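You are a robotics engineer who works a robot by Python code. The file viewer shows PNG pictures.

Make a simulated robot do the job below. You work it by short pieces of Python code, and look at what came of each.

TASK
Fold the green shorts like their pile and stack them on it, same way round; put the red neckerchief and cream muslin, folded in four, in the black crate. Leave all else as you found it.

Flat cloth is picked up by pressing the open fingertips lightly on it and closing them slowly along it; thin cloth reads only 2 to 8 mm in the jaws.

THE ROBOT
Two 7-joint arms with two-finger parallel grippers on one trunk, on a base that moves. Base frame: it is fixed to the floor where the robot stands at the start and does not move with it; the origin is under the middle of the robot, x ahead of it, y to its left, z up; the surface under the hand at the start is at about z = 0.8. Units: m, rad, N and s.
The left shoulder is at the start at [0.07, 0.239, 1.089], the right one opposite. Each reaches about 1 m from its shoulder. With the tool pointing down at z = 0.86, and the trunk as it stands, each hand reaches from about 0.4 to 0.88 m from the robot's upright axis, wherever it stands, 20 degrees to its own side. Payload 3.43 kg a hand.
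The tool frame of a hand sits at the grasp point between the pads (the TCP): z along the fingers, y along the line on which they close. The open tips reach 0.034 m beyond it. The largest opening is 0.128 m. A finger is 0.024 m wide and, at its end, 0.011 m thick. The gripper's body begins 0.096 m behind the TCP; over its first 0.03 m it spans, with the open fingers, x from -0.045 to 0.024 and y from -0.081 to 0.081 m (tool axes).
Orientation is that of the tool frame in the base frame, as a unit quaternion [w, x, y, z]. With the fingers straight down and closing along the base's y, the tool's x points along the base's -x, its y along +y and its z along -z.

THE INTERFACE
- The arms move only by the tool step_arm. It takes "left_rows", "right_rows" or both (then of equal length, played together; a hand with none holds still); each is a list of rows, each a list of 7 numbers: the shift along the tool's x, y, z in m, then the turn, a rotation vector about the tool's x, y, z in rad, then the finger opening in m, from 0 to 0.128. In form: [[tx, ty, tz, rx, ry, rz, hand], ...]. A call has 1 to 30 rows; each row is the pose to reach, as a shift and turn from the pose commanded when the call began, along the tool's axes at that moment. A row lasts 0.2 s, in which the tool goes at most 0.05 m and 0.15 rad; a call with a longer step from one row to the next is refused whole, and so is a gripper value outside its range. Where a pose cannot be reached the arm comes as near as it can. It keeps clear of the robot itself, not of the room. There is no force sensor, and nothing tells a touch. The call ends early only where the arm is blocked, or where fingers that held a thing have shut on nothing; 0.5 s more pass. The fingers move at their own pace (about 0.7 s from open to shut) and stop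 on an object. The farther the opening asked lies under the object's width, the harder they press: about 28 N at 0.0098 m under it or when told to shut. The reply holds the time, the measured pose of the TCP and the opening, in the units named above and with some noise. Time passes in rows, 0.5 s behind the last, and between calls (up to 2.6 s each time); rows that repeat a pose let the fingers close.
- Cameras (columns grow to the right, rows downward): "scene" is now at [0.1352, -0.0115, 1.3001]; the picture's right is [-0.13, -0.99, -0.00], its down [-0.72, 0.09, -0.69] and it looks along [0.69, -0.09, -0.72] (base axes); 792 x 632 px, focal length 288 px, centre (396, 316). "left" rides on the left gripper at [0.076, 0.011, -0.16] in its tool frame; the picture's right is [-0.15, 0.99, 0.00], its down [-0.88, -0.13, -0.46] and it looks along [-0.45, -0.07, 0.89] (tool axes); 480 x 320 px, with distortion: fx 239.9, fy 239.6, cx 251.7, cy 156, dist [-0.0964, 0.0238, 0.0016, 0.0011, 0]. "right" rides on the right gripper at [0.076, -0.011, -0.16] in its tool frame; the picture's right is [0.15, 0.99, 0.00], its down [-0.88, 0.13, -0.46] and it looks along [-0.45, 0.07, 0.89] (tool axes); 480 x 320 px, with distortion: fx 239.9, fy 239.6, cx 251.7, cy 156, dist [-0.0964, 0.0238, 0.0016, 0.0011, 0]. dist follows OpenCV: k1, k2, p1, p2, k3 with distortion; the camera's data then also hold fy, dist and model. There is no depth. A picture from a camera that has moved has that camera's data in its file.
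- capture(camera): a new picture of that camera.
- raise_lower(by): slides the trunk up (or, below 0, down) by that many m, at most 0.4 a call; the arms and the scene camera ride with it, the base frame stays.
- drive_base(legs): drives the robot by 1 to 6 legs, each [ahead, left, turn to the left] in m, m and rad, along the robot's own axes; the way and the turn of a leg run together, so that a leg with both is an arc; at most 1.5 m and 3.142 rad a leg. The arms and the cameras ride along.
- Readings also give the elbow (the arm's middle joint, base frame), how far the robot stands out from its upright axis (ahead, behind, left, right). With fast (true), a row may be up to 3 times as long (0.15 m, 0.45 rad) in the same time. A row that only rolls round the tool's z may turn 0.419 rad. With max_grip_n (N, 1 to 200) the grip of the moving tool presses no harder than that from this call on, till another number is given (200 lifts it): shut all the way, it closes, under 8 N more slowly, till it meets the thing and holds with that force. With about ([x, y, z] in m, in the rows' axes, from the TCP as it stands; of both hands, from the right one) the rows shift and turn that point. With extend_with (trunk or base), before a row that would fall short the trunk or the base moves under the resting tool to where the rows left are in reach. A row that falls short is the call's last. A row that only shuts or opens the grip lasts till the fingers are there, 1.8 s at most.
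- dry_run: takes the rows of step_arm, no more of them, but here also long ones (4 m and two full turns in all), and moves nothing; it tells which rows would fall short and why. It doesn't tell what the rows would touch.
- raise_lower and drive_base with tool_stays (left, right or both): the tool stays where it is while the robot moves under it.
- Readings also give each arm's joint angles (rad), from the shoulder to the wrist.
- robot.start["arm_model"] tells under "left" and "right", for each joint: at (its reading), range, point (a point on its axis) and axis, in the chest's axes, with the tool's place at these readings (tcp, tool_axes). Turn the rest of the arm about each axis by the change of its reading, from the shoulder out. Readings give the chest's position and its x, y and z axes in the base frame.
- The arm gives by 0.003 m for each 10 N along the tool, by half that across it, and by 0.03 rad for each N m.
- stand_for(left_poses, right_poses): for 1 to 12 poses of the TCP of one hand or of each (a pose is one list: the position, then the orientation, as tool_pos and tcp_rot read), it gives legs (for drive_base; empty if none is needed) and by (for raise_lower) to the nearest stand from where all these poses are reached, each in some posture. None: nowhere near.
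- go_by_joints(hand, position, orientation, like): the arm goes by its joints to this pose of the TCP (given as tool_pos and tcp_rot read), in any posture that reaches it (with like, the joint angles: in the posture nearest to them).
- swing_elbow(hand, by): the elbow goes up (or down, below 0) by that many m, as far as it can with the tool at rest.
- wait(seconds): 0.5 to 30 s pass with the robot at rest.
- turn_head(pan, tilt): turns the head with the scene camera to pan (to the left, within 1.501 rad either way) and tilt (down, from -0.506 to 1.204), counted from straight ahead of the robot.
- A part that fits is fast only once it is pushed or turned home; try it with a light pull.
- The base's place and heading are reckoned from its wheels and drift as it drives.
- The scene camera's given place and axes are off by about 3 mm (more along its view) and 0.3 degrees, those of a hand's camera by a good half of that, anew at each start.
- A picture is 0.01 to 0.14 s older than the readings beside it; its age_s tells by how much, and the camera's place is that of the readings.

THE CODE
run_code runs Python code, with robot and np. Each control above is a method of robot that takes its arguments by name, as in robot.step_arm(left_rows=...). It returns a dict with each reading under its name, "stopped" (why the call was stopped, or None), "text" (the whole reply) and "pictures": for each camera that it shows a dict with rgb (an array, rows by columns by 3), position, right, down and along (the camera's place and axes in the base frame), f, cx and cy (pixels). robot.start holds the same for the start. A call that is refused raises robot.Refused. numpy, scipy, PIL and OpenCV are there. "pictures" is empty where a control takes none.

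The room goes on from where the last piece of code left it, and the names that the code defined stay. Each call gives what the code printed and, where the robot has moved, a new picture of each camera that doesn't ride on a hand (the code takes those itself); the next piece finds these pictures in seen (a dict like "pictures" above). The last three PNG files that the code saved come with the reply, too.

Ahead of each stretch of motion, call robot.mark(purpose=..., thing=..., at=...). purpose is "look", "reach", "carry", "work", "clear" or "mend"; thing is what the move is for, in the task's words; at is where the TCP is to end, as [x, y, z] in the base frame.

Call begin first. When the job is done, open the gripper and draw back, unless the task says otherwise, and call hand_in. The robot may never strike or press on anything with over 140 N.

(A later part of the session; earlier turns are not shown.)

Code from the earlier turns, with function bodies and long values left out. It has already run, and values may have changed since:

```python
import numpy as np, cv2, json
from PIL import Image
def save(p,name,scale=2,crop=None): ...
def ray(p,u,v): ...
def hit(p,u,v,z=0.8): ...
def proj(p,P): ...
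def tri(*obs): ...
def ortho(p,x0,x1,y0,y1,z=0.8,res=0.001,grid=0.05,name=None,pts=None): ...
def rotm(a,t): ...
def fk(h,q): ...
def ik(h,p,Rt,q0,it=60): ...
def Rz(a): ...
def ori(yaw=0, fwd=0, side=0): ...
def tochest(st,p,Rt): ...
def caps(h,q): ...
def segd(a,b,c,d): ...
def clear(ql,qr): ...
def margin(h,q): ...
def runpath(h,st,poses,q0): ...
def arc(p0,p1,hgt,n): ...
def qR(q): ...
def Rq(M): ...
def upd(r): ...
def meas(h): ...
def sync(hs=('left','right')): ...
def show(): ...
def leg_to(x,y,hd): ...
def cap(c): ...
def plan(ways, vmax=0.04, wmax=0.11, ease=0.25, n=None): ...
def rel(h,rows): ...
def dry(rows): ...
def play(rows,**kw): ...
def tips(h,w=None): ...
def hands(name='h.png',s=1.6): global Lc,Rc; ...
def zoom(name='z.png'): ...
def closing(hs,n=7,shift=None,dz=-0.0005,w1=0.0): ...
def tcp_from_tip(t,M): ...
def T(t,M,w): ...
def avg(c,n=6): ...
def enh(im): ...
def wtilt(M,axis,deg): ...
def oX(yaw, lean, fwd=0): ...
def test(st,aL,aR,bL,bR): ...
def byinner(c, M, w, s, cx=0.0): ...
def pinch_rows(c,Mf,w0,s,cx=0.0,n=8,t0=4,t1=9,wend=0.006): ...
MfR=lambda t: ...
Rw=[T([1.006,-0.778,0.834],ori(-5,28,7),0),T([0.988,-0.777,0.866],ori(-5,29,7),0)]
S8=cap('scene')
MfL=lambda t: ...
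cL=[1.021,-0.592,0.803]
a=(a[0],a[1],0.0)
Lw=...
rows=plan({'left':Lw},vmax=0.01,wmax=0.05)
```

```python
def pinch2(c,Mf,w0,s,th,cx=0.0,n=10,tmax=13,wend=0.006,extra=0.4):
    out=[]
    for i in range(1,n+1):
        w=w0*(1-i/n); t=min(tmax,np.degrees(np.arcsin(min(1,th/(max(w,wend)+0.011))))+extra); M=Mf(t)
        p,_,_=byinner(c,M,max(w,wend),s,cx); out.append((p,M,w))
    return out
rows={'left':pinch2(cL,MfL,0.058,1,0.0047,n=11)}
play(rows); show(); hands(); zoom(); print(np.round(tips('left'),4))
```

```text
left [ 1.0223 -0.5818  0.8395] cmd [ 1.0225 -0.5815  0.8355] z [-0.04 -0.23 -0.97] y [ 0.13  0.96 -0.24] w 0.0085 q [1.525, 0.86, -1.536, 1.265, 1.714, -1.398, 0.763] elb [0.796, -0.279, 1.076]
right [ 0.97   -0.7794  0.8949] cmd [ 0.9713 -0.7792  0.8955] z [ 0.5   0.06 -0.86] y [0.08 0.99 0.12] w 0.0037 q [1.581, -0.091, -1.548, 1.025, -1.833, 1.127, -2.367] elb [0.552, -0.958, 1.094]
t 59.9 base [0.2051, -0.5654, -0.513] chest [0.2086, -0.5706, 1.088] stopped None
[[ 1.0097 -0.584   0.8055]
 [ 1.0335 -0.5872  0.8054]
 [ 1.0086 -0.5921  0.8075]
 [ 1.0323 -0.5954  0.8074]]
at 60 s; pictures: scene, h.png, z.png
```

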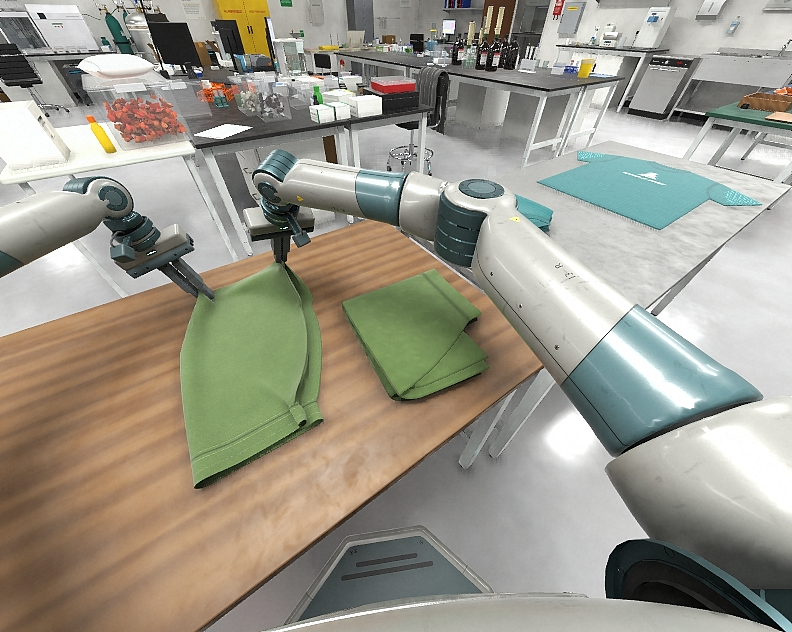

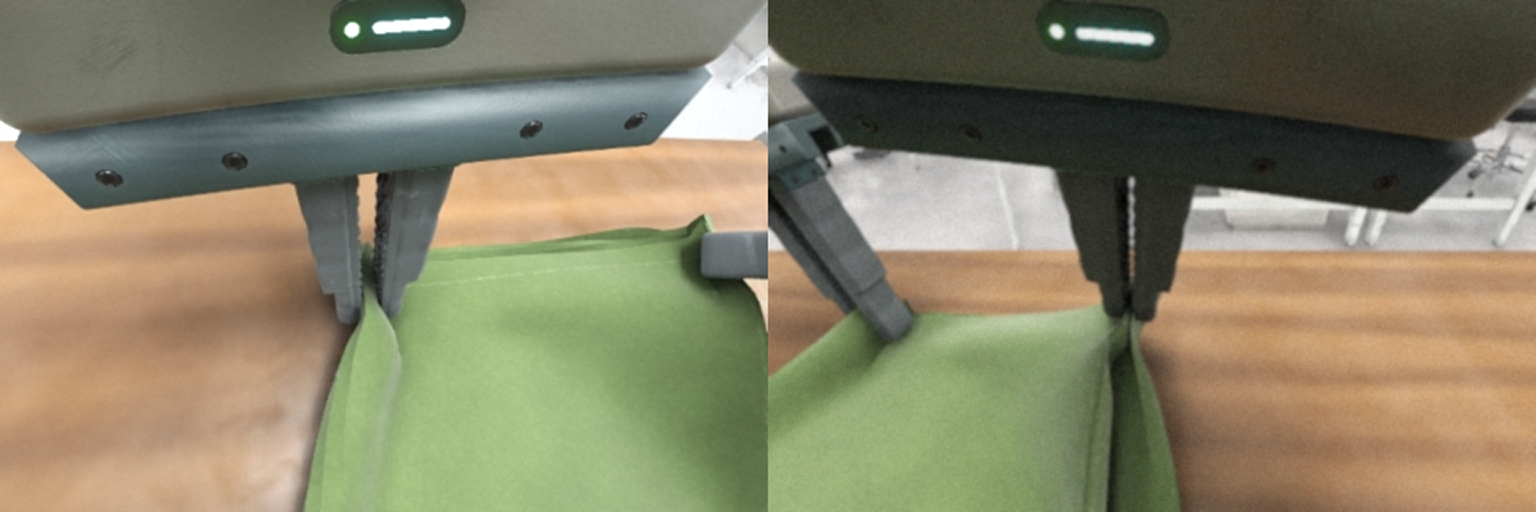

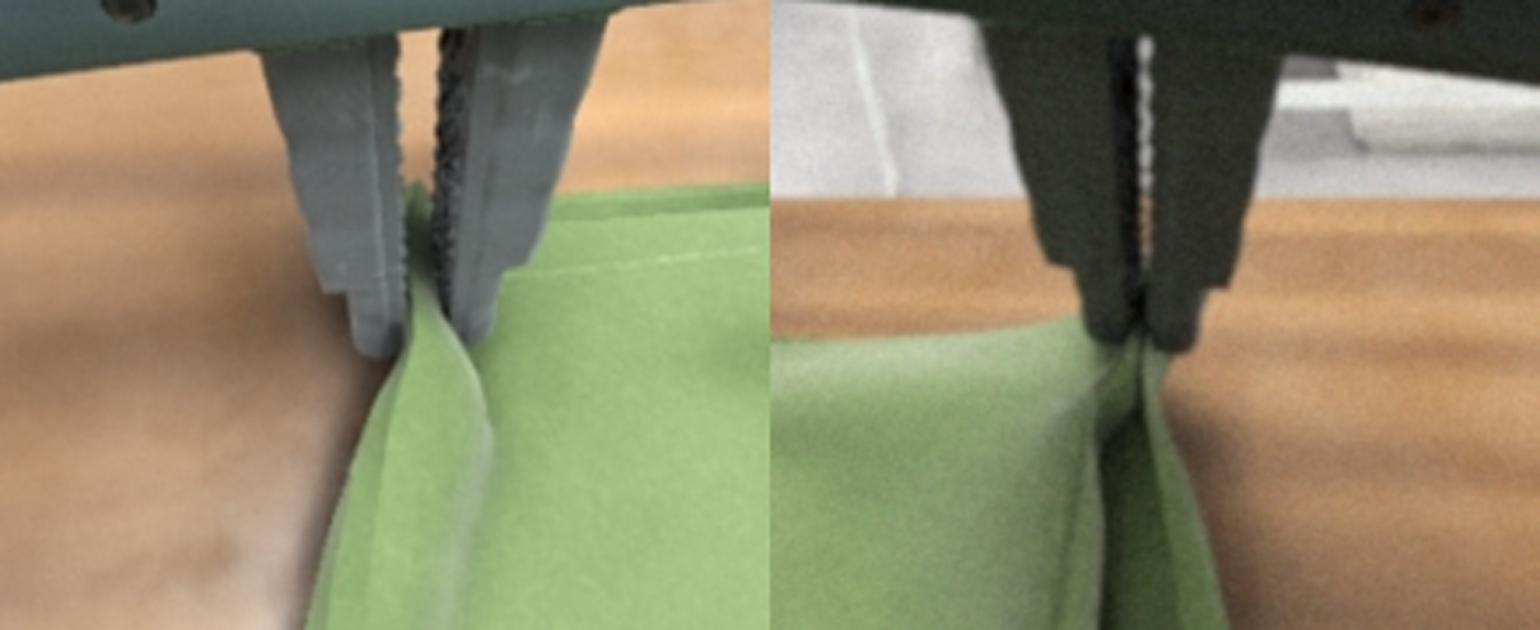

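```python
sync()
Lw=[T([0.998,-0.589,0.865],ori(-7,1,-9),0),T([0.935,-0.586,0.93],ori(-5,5,-4),0),T([0.85,-0.581,0.962],ori(-4,10,0),0)]
Rw=[T([0.984,-0.775,0.872],ori(-5,30,7),0),T([0.925,-0.772,0.932],ori(-4,33,7),0),T([0.845,-0.767,0.960],ori(-4,38,7),0)]
rows=plan({'left':Lw,'right':Rw},vmax=0.025)
d=dry(rows); print(d['text'],len(rows['left']))
if d['text'].startswith('every row'):
    robot.mark(purpose='work',thing='green shorts',at=[0.68,-0.575,0.855])
    play(rows); show(); hands()
    S8=cap('scene'); save(S8,'s.png',4,(110,240,370,500))
```

```text
every row is in reach 14
left [ 0.8438 -0.5818  0.9902] cmd [ 0.8441 -0.5806  0.9955] z [ 0.17 -0.   -0.98] y [0.07 1.   0.01] w 0.0082 q [1.847, 0.925, -1.546, 2.0, 1.646, -1.723, 1.506] elb [0.778, -0.247, 1.167]
right [ 0.8246 -0.7691  0.9869] cmd [ 0.8239 -0.7688  0.9866] z [ 0.62  0.06 -0.79] y [0.06 0.99 0.12] w 0.0037 q [1.724, 0.199, -1.524, 1.792, -1.99, 1.26, -1.864] elb [0.49, -1.065, 1.155]
t 63.7 base [0.2051, -0.5654, -0.513] chest [0.2091, -0.5709, 1.088] stopped None
at 64 s; pictures: scene, h.png, s.png
```

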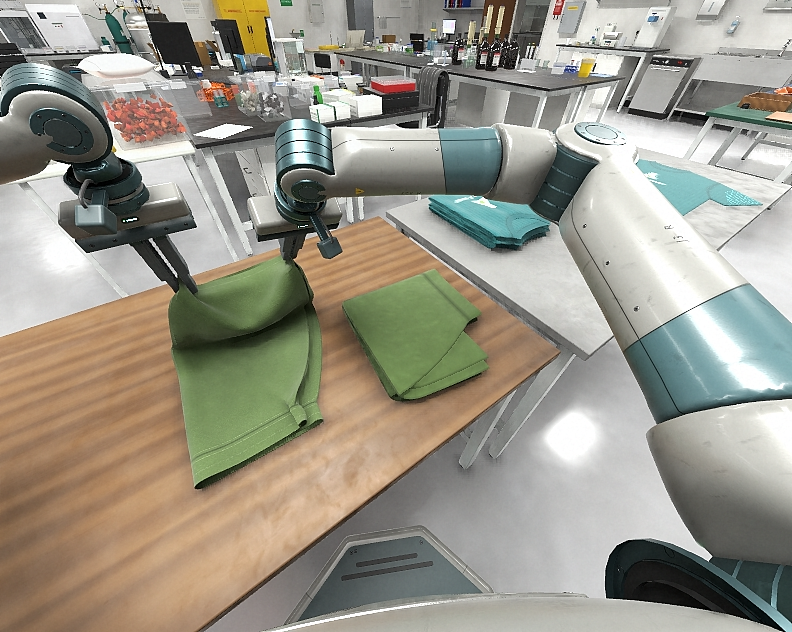

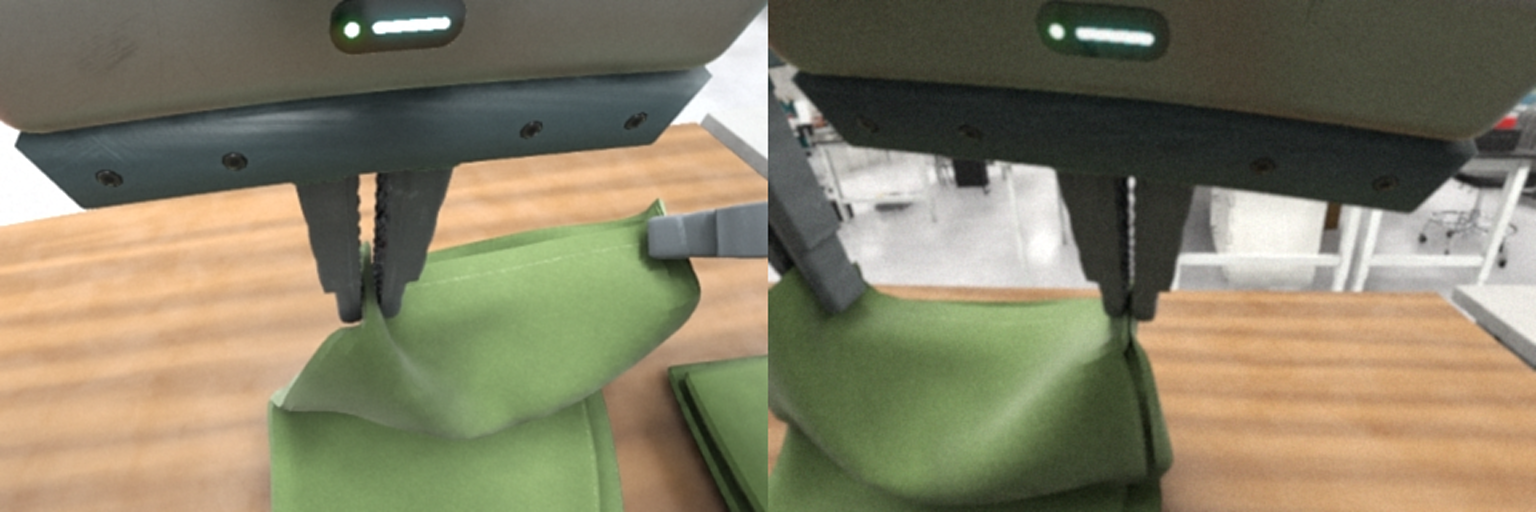

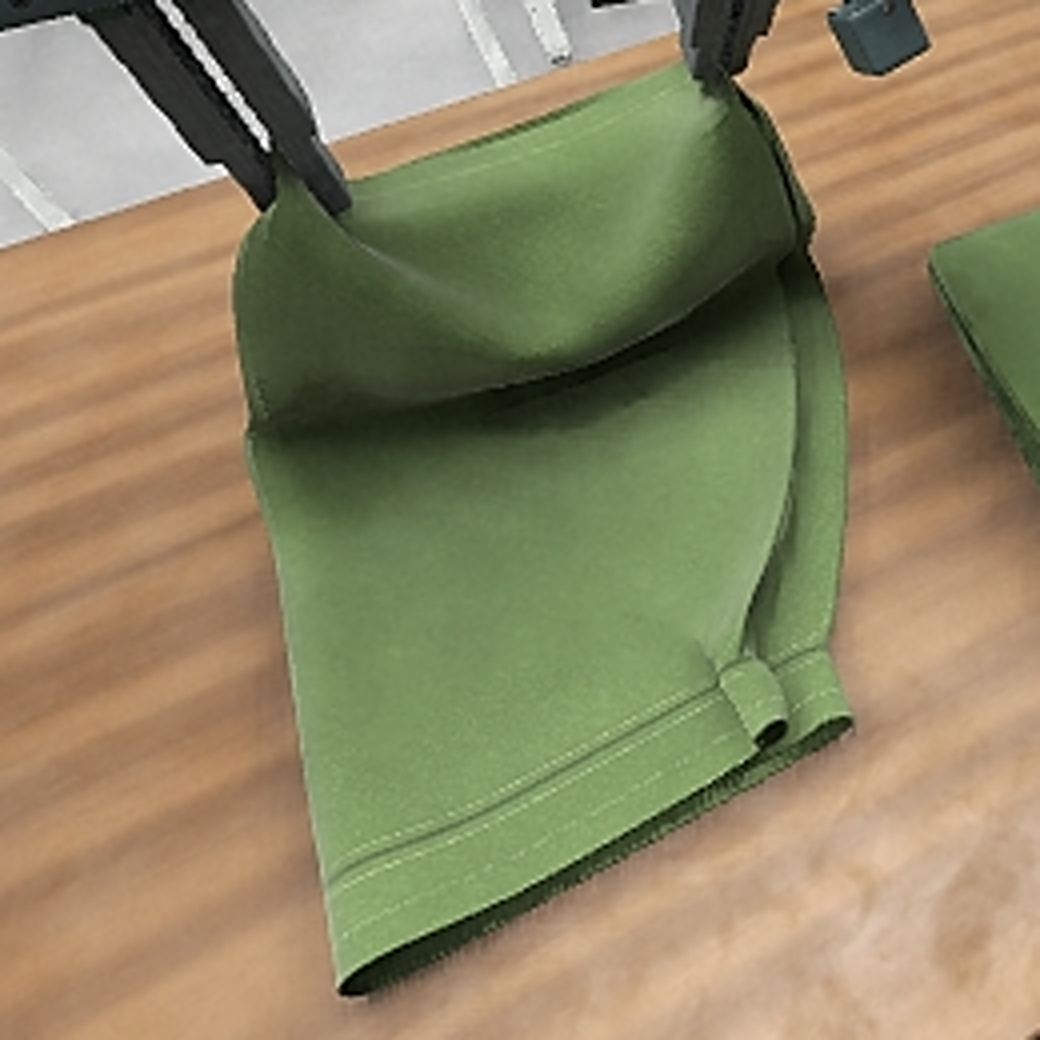

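```python
sync()
Lw=[T([0.775,-0.577,0.945],ori(-3,14,3),0),T([0.715,-0.574,0.885],ori(-3,18,5),0),T([0.695,-0.572,0.826],ori(-3,20,5),0)]
Rw=[T([0.775,-0.765,0.945],ori(-3,43,6),0),T([0.718,-0.763,0.888],ori(-3,48,5),0),T([0.698,-0.762,0.828],ori(-3,50,4),0)]
rows=plan({'left':Lw,'right':Rw},vmax=0.024)
d=dry(rows); print(d['text'],len(rows['left']))
if d['text'].startswith('every row'):
    play(rows); show(); hands()
    S8=cap('scene'); save(S8,'s.png',4,(110,260,370,520))
```

```text
left hand would fall short: row 10, 11, 12, 13 (row 10: joint 4 at its end (1 is at the shoulder); short by 0.01 m and 0.017 rad; the last pose is in reach with the trunk moved by 0.1 m; with extend_with the robot looks for a place from which the rows are in reach) 13
at 64 s; pictures: scene
```

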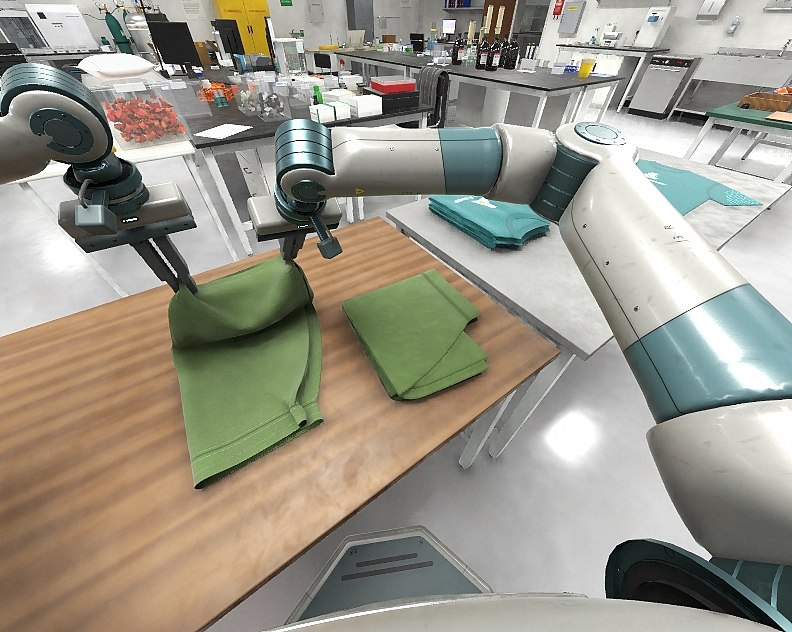

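```python
Lw=[T([0.775,-0.577,0.945],ori(-3,10,4),0),T([0.715,-0.574,0.885],ori(-3,9,7),0),T([0.695,-0.572,0.826],ori(-3,8,9),0)]
rows=plan({'left':Lw,'right':Rw},vmax=0.024)
d=dry(rows); print(d['text'],len(rows['left']))
if d['text'].startswith('every row'):
    play(rows); show(); hands()
    S8=cap('scene'); save(S8,'s.png',4,(110,260,370,520))
```

```text
every row is in reach 13
left [ 0.6902 -0.5785  0.8596] cmd [ 0.69   -0.577   0.8593] z [ 0.15  0.15 -0.98] y [0.05 0.99 0.16] w 0.0078 q [1.676, 0.78, -1.682, 2.412, 1.541, -1.702, 2.073] elb [0.803, -0.312, 1.119]
right [ 0.672  -0.7622  0.8499] cmd [ 0.6719 -0.7622  0.8498] z [ 0.77  0.   -0.64] y [0.05 1.   0.07] w 0.0037 q [1.482, 0.288, -1.785, 2.386, -2.683, 1.534, -1.384] elb [0.468, -1.097, 1.044]
t 67.1 base [0.2051, -0.5654, -0.513] chest [0.2084, -0.5714, 1.0878] stopped None
at 67 s; pictures: scene, h.png, s.png
```

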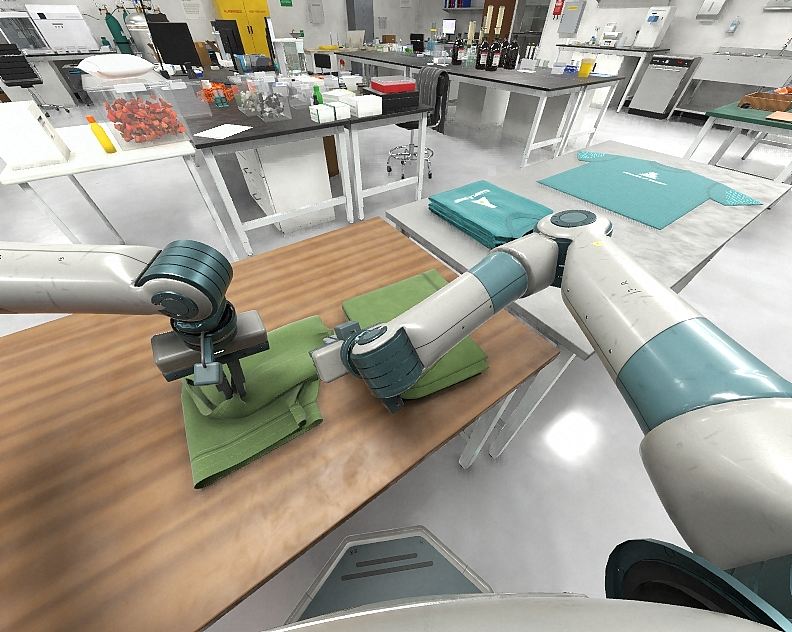

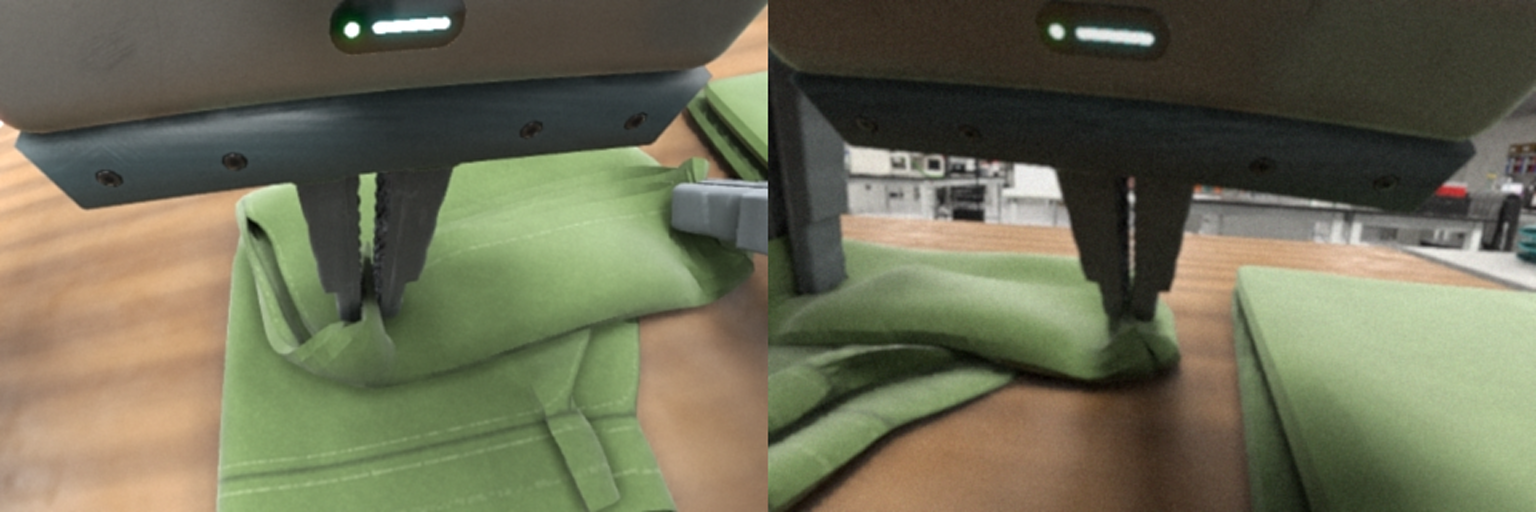

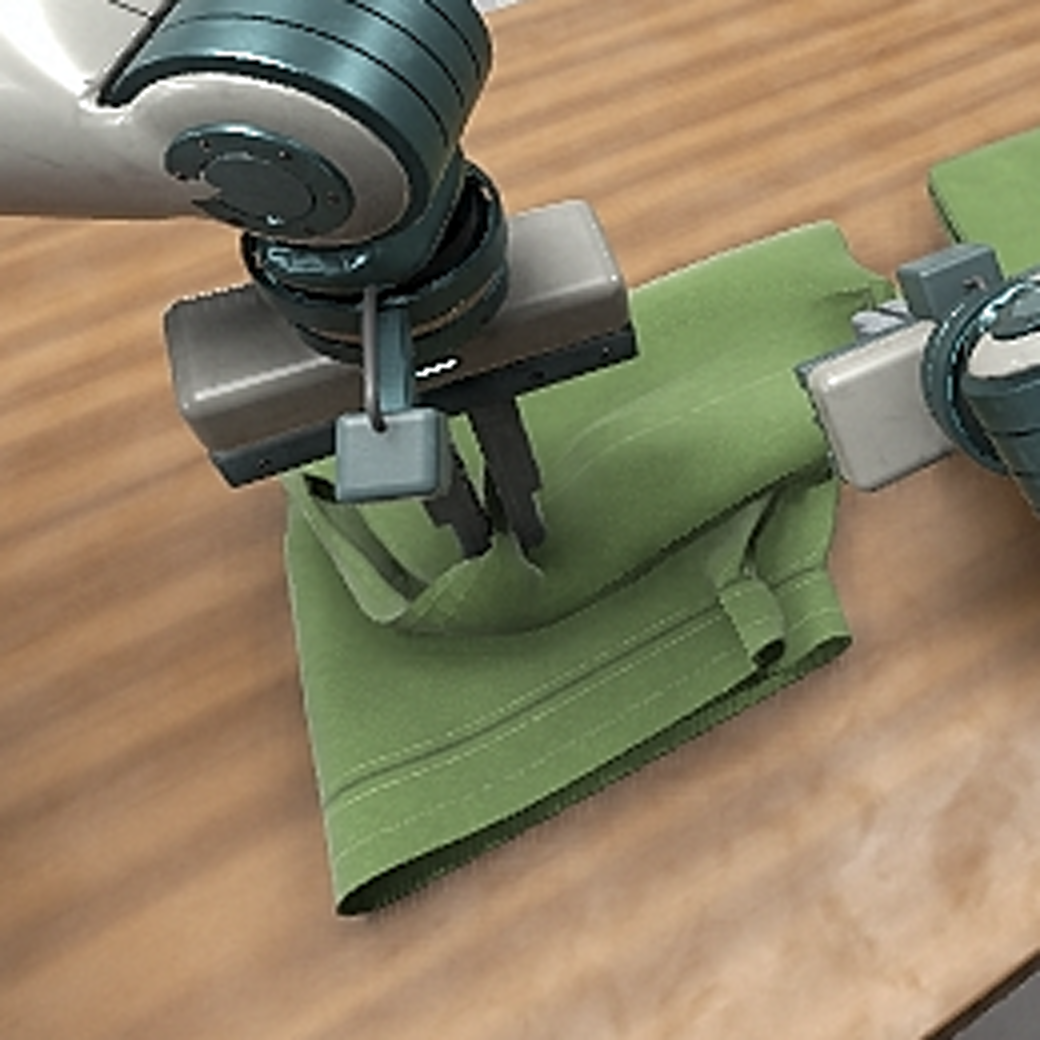

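```python
a=ortho(S8,0.52,0.95,-0.87,-0.42,res=0.0006,z=0.812,grid=0.02)
b=ortho(Lc,0.52,0.95,-0.87,-0.42,res=0.0006,z=0.812,grid=0.02)
Image.fromarray(np.hstack([a,b])).save('o.png')
print(tri((S8,319,316),(Lc,480-638/1.6,320-148/1.6)))
print(tri((S8,110+310/4,260+482/4),(Lc,480-250/1.6,320-220/1.6)))
```

```text
(array([ 0.76259365, -0.76975185,  0.83068646]), [0.0127, 0.0127])
(array([ 0.82066383, -0.49034797,  0.78423085]), [0.0006, 0.0006])
at 67 s; pictures: o.png
```

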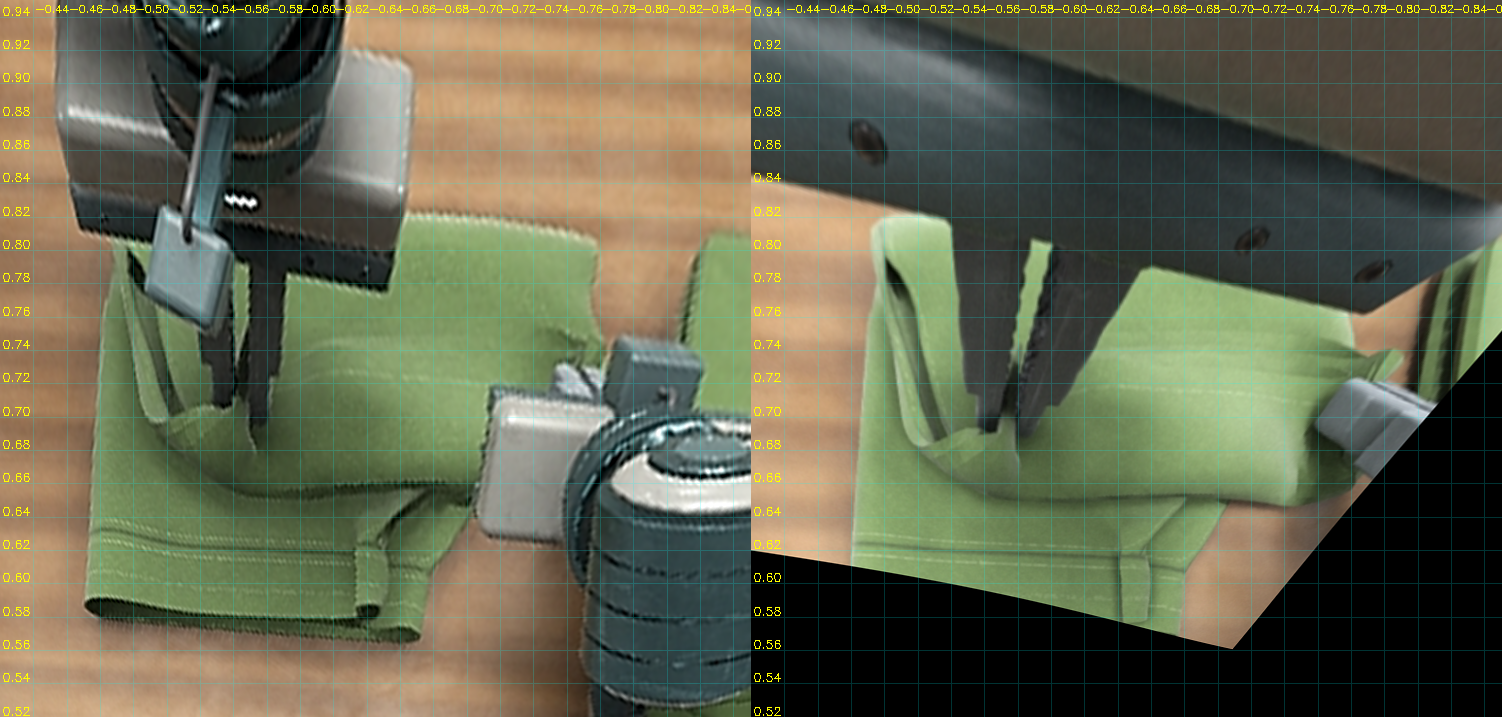

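```python
sync()
Lw=[T([0.76,-0.575,0.895],ori(-3,12,4),0),T([0.865,-0.582,0.950],ori(-3,25,0),0)]
Rw=[T([0.76,-0.765,0.897],ori(-3,50,4),0),T([0.860,-0.772,0.952],ori(-3,52,4),0)]
rows=plan({'left':Lw,'right':Rw},vmax=0.026)
d=dry(rows); print(d['text'],len(rows['left']))
if d['text'].startswith('every row'):
    robot.mark(purpose='mend',thing='green shorts',at=[0.85,-0.582,0.98])
    play(rows); show(); hands()
    S8=cap('scene'); save(S8,'s.png',4,(110,240,370,500))
    ortho(S8,0.52,0.98,-0.87,-0.42,res=0.0006,z=0.808,grid=0.02,name='o.png')
```

```text
every row is in reach 11
left [ 0.8502 -0.5808  0.9799] cmd [ 0.8507 -0.5812  0.9808] z [ 0.43 -0.02 -0.9 ] y [0.05 1.   0.  ] w 0.0078 q [1.848, 0.944, -1.593, 2.183, 1.377, -1.695, 1.667] elb [0.776, -0.24, 1.164]
right [ 0.833  -0.7724  0.9728] cmd [ 0.8332 -0.7721  0.9729] z [ 0.79 -0.   -0.61] y [0.06 1.   0.07] w 0.0037 q [1.679, 0.216, -1.607, 1.925, -2.368, 1.244, -1.679] elb [0.488, -1.072, 1.133]
t 70.1 base [0.2051, -0.5654, -0.513] chest [0.2089, -0.571, 1.0886] stopped None
at 70 s; pictures: scene, h.png, s.png, o.png
```

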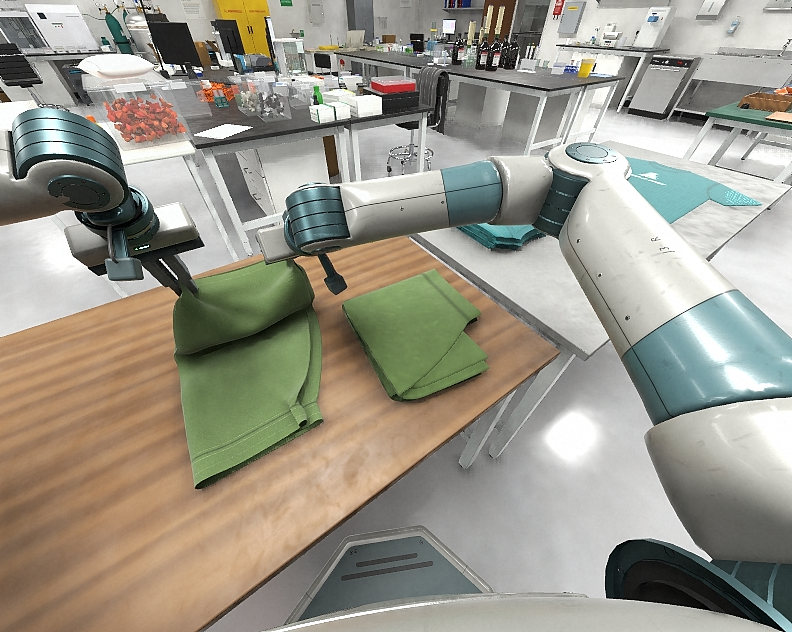

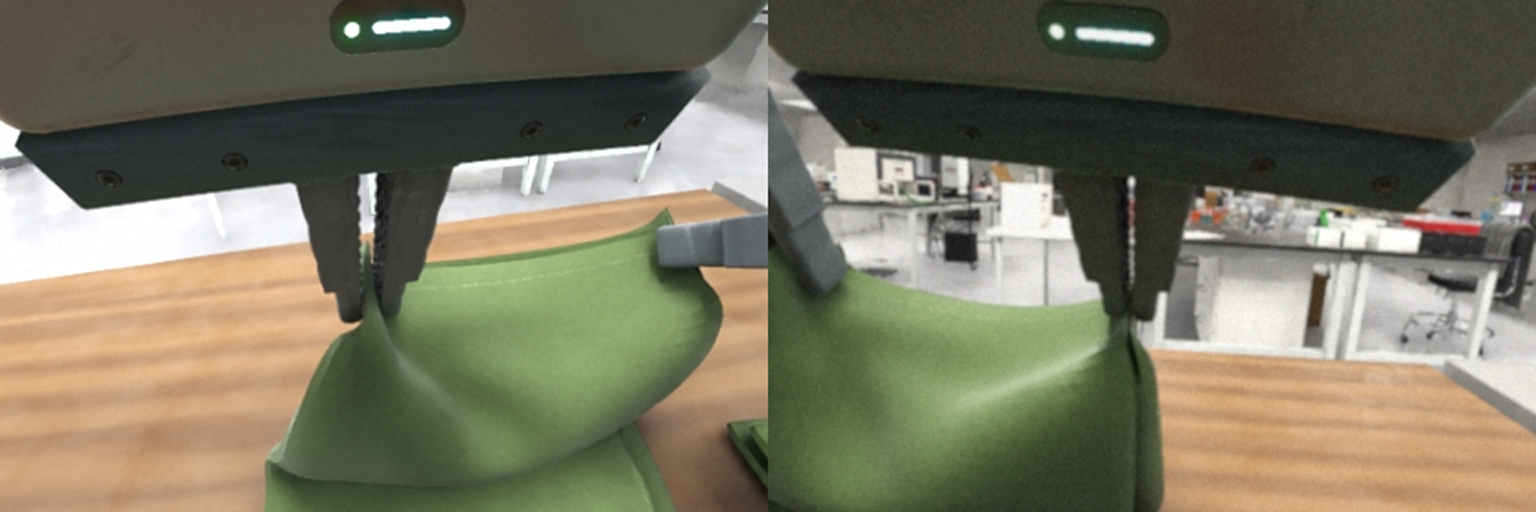

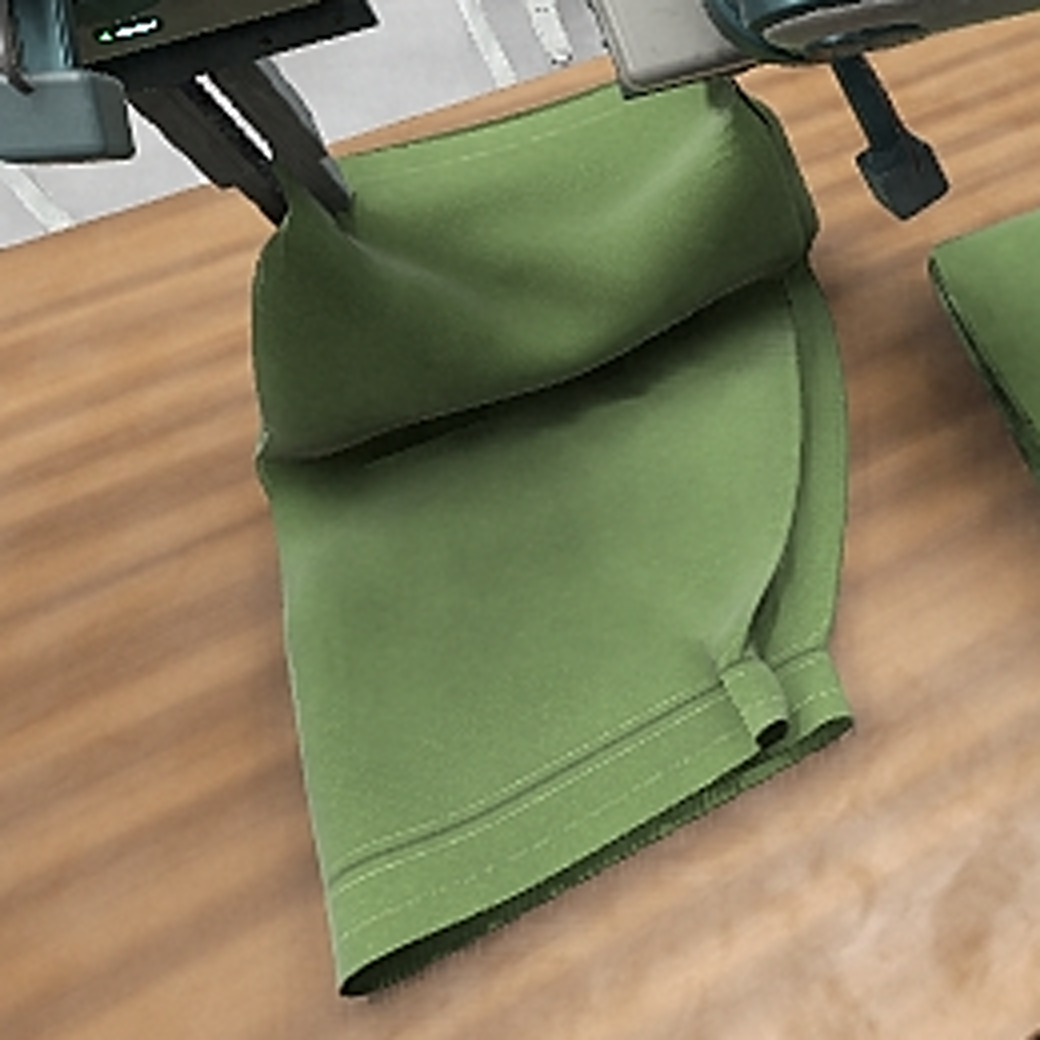

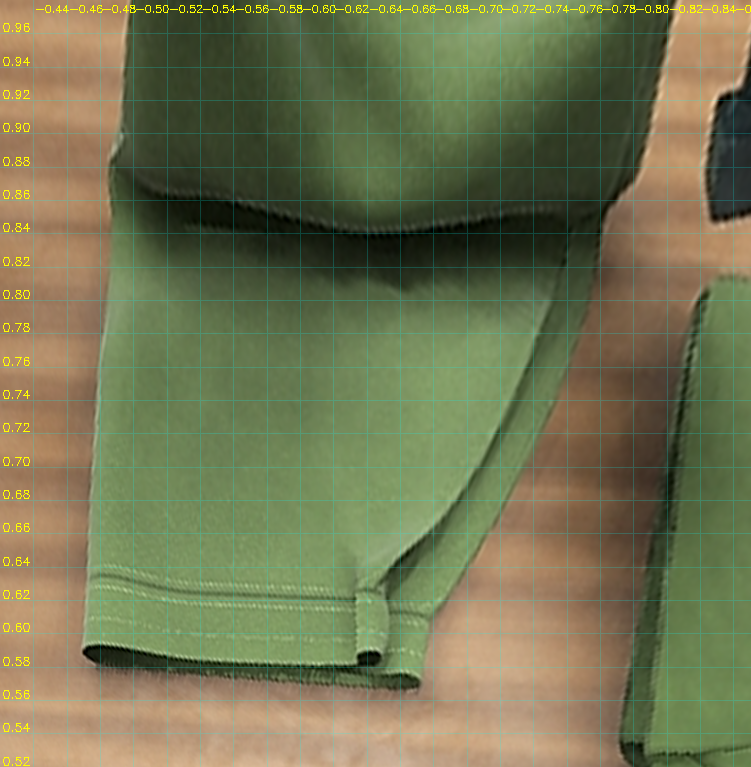

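```python
sync()
Lw=[T([0.815,-0.579,0.885],ori(-3,28,2),0),T([0.783,-0.576,0.838],ori(-3,30,5),0),T([0.755,-0.574,0.834],ori(-3,30,7),0)]
Rw=[T([0.808,-0.771,0.887],ori(-3,54,3),0),T([0.778,-0.770,0.840],ori(-3,55,2),0),T([0.750,-0.769,0.836],ori(-3,55,2),0)]
rows=plan({'left':Lw,'right':Rw},vmax=0.02)
d=dry(rows); print(d['text'],len(rows['left']))
p,M,_=Rw[-1]; print('cam',p+M@np.array([0.1,-0.011,-0.16]))
if d['text'].startswith('every row'):
    robot.mark(purpose='work',thing='green shorts',at=list(map(float,Lw[-1][0])))
    play(rows); show(); hands()
    S8=cap('scene'); save(S8,'s.png',4,(110,260,370,520))
    a=ortho(S8,0.52,0.95,-0.87,-0.42,res=0.0006,z=0.812,grid=0.02)
    b=ortho(Lc,0.52,0.95,-0.87,-0.42,res=0.0006,z=0.812,grid=0.02)
    Image.fromarray(np.hstack([a,b])).save('o.png')
```

```text
every row is in reach 12
cam [ 0.53339429 -0.76968257  0.86495685]
left [ 0.7397 -0.578   0.8641] cmd [ 0.7378 -0.5767  0.8632] z [ 0.5   0.08 -0.86] y [0.05 0.99 0.12] w 0.0078 q [1.717, 0.761, -1.82, 2.519, 1.157, -1.799, 2.166] elb [0.803, -0.319, 1.129]
right [ 0.722  -0.7684  0.8555] cmd [ 0.7222 -0.7682  0.8555] z [ 0.82 -0.02 -0.57] y [0.05 1.   0.04] w 0.0037 q [1.471, 0.278, -1.782, 2.267, -2.768, 1.466, -1.45] elb [0.47, -1.093, 1.04]
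t 73.2 base [0.2051, -0.5654, -0.513] chest [0.2085, -0.5711, 1.0885] stopped None
at 73 s; pictures: scene, h.png, s.png, o.png
```

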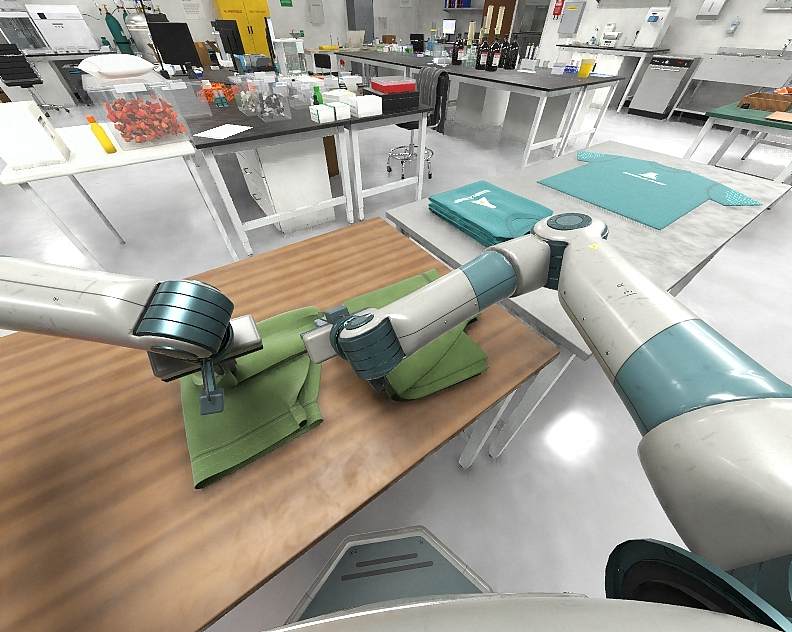

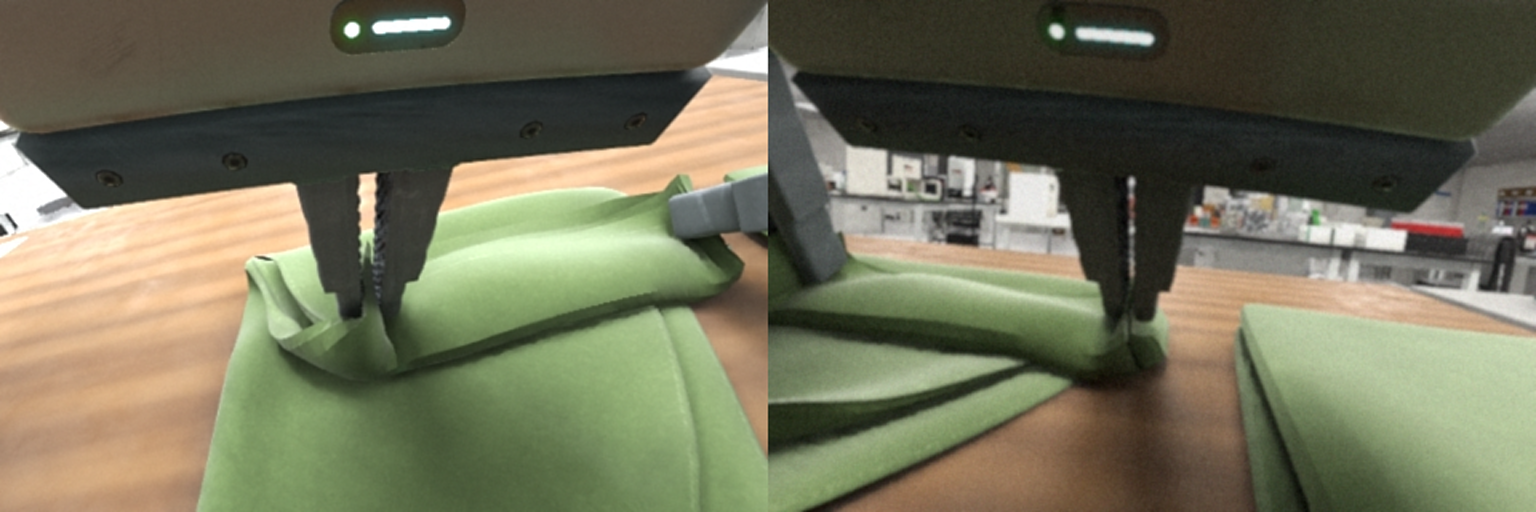

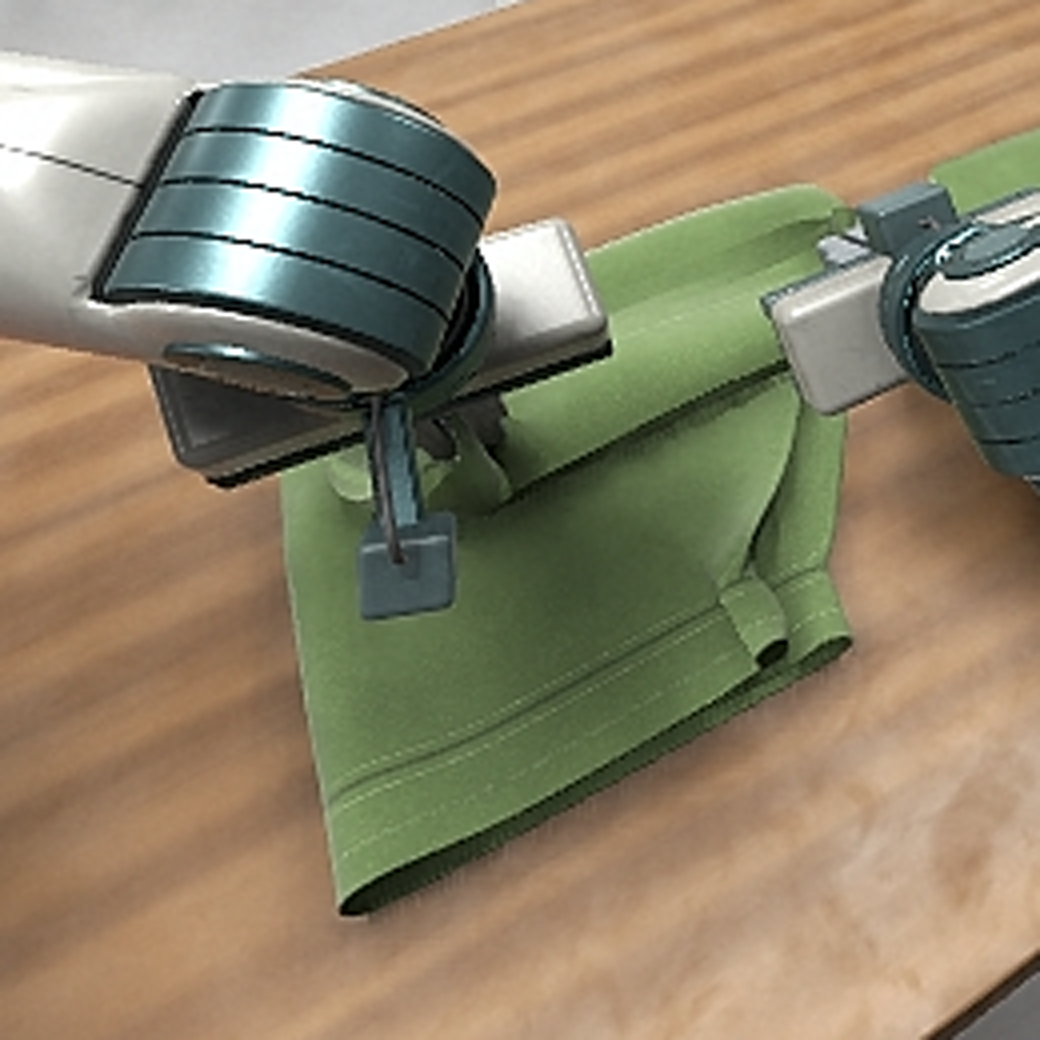

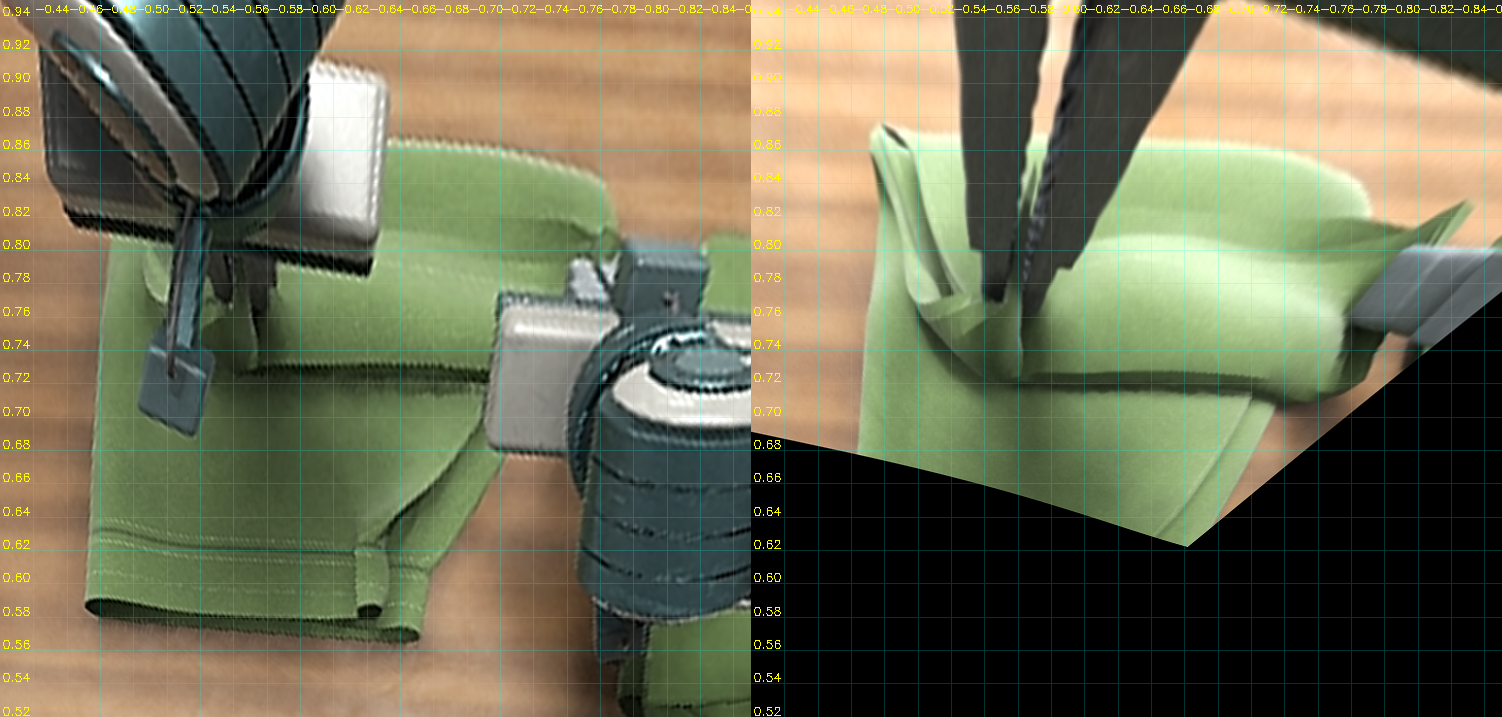

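```python
sync()
Lw=[T([0.735,-0.573,0.850],ori(-3,24,9),0),T([0.715,-0.566,0.862],ori(-3,17,9),0.045),T([0.735,-0.555,0.91],ori(-8,10,4),0.055)]
Rw=[T([0.728,-0.769,0.852],ori(-3,55,2),0),T([0.705,-0.772,0.864],ori(-3,52,2),0.045),T([0.725,-0.775,0.915],ori(-8,38,0),0.055)]
rows=plan({'left':Lw,'right':Rw},vmax=0.014,wmax=0.08)
d=dry(rows); print(d['text'],len(rows['left']),[round(float(r[2]),3) for r in rows['left']])
if d['text'].startswith('every row'):
    robot.mark(purpose='clear',thing='green shorts',at=list(map(float,Lw[-1][0])))
    play(rows); show(); hands()
    S8=cap('scene'); save(S8,'s.png',4,(110,260,370,520))
    a=ortho(S8,0.52,0.95,-0.87,-0.42,res=0.0006,z=0.812,grid=0.02)
    b=ortho(Lc,0.52,0.95,-0.87,-0.42,res=0.0006,z=0.812,grid=0.02)
    Image.fromarray(np.hstack([a,b])).save('o.png')
```

```text
every row is in reach 12 [0.0, 0.0, 0.0, 0.011, 0.032, 0.046, 0.048, 0.05, 0.052, 0.053, 0.054, 0.055]
left [ 0.7266 -0.5547  0.9429] cmd [ 0.7288 -0.5565  0.9434] z [ 0.19  0.04 -0.98] y [0.14 0.99 0.07] w 0.0536 q [1.904, 0.942, -1.667, 2.393, 1.667, -1.655, 1.798] elb [0.773, -0.239, 1.176]
right [ 0.7046 -0.7725  0.9417] cmd [ 0.7043 -0.7721  0.9418] z [ 0.61 -0.09 -0.79] y [ 0.14  0.99 -0.  ] w 0.0559 q [1.682, 0.239, -1.557, 2.196, -2.128, 1.56, -1.539] elb [0.482, -1.08, 1.136]
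t 77.0 base [0.2051, -0.5654, -0.513] chest [0.2085, -0.5709, 1.0881] stopped None
at 77 s; pictures: scene, h.png, s.png, o.png
```

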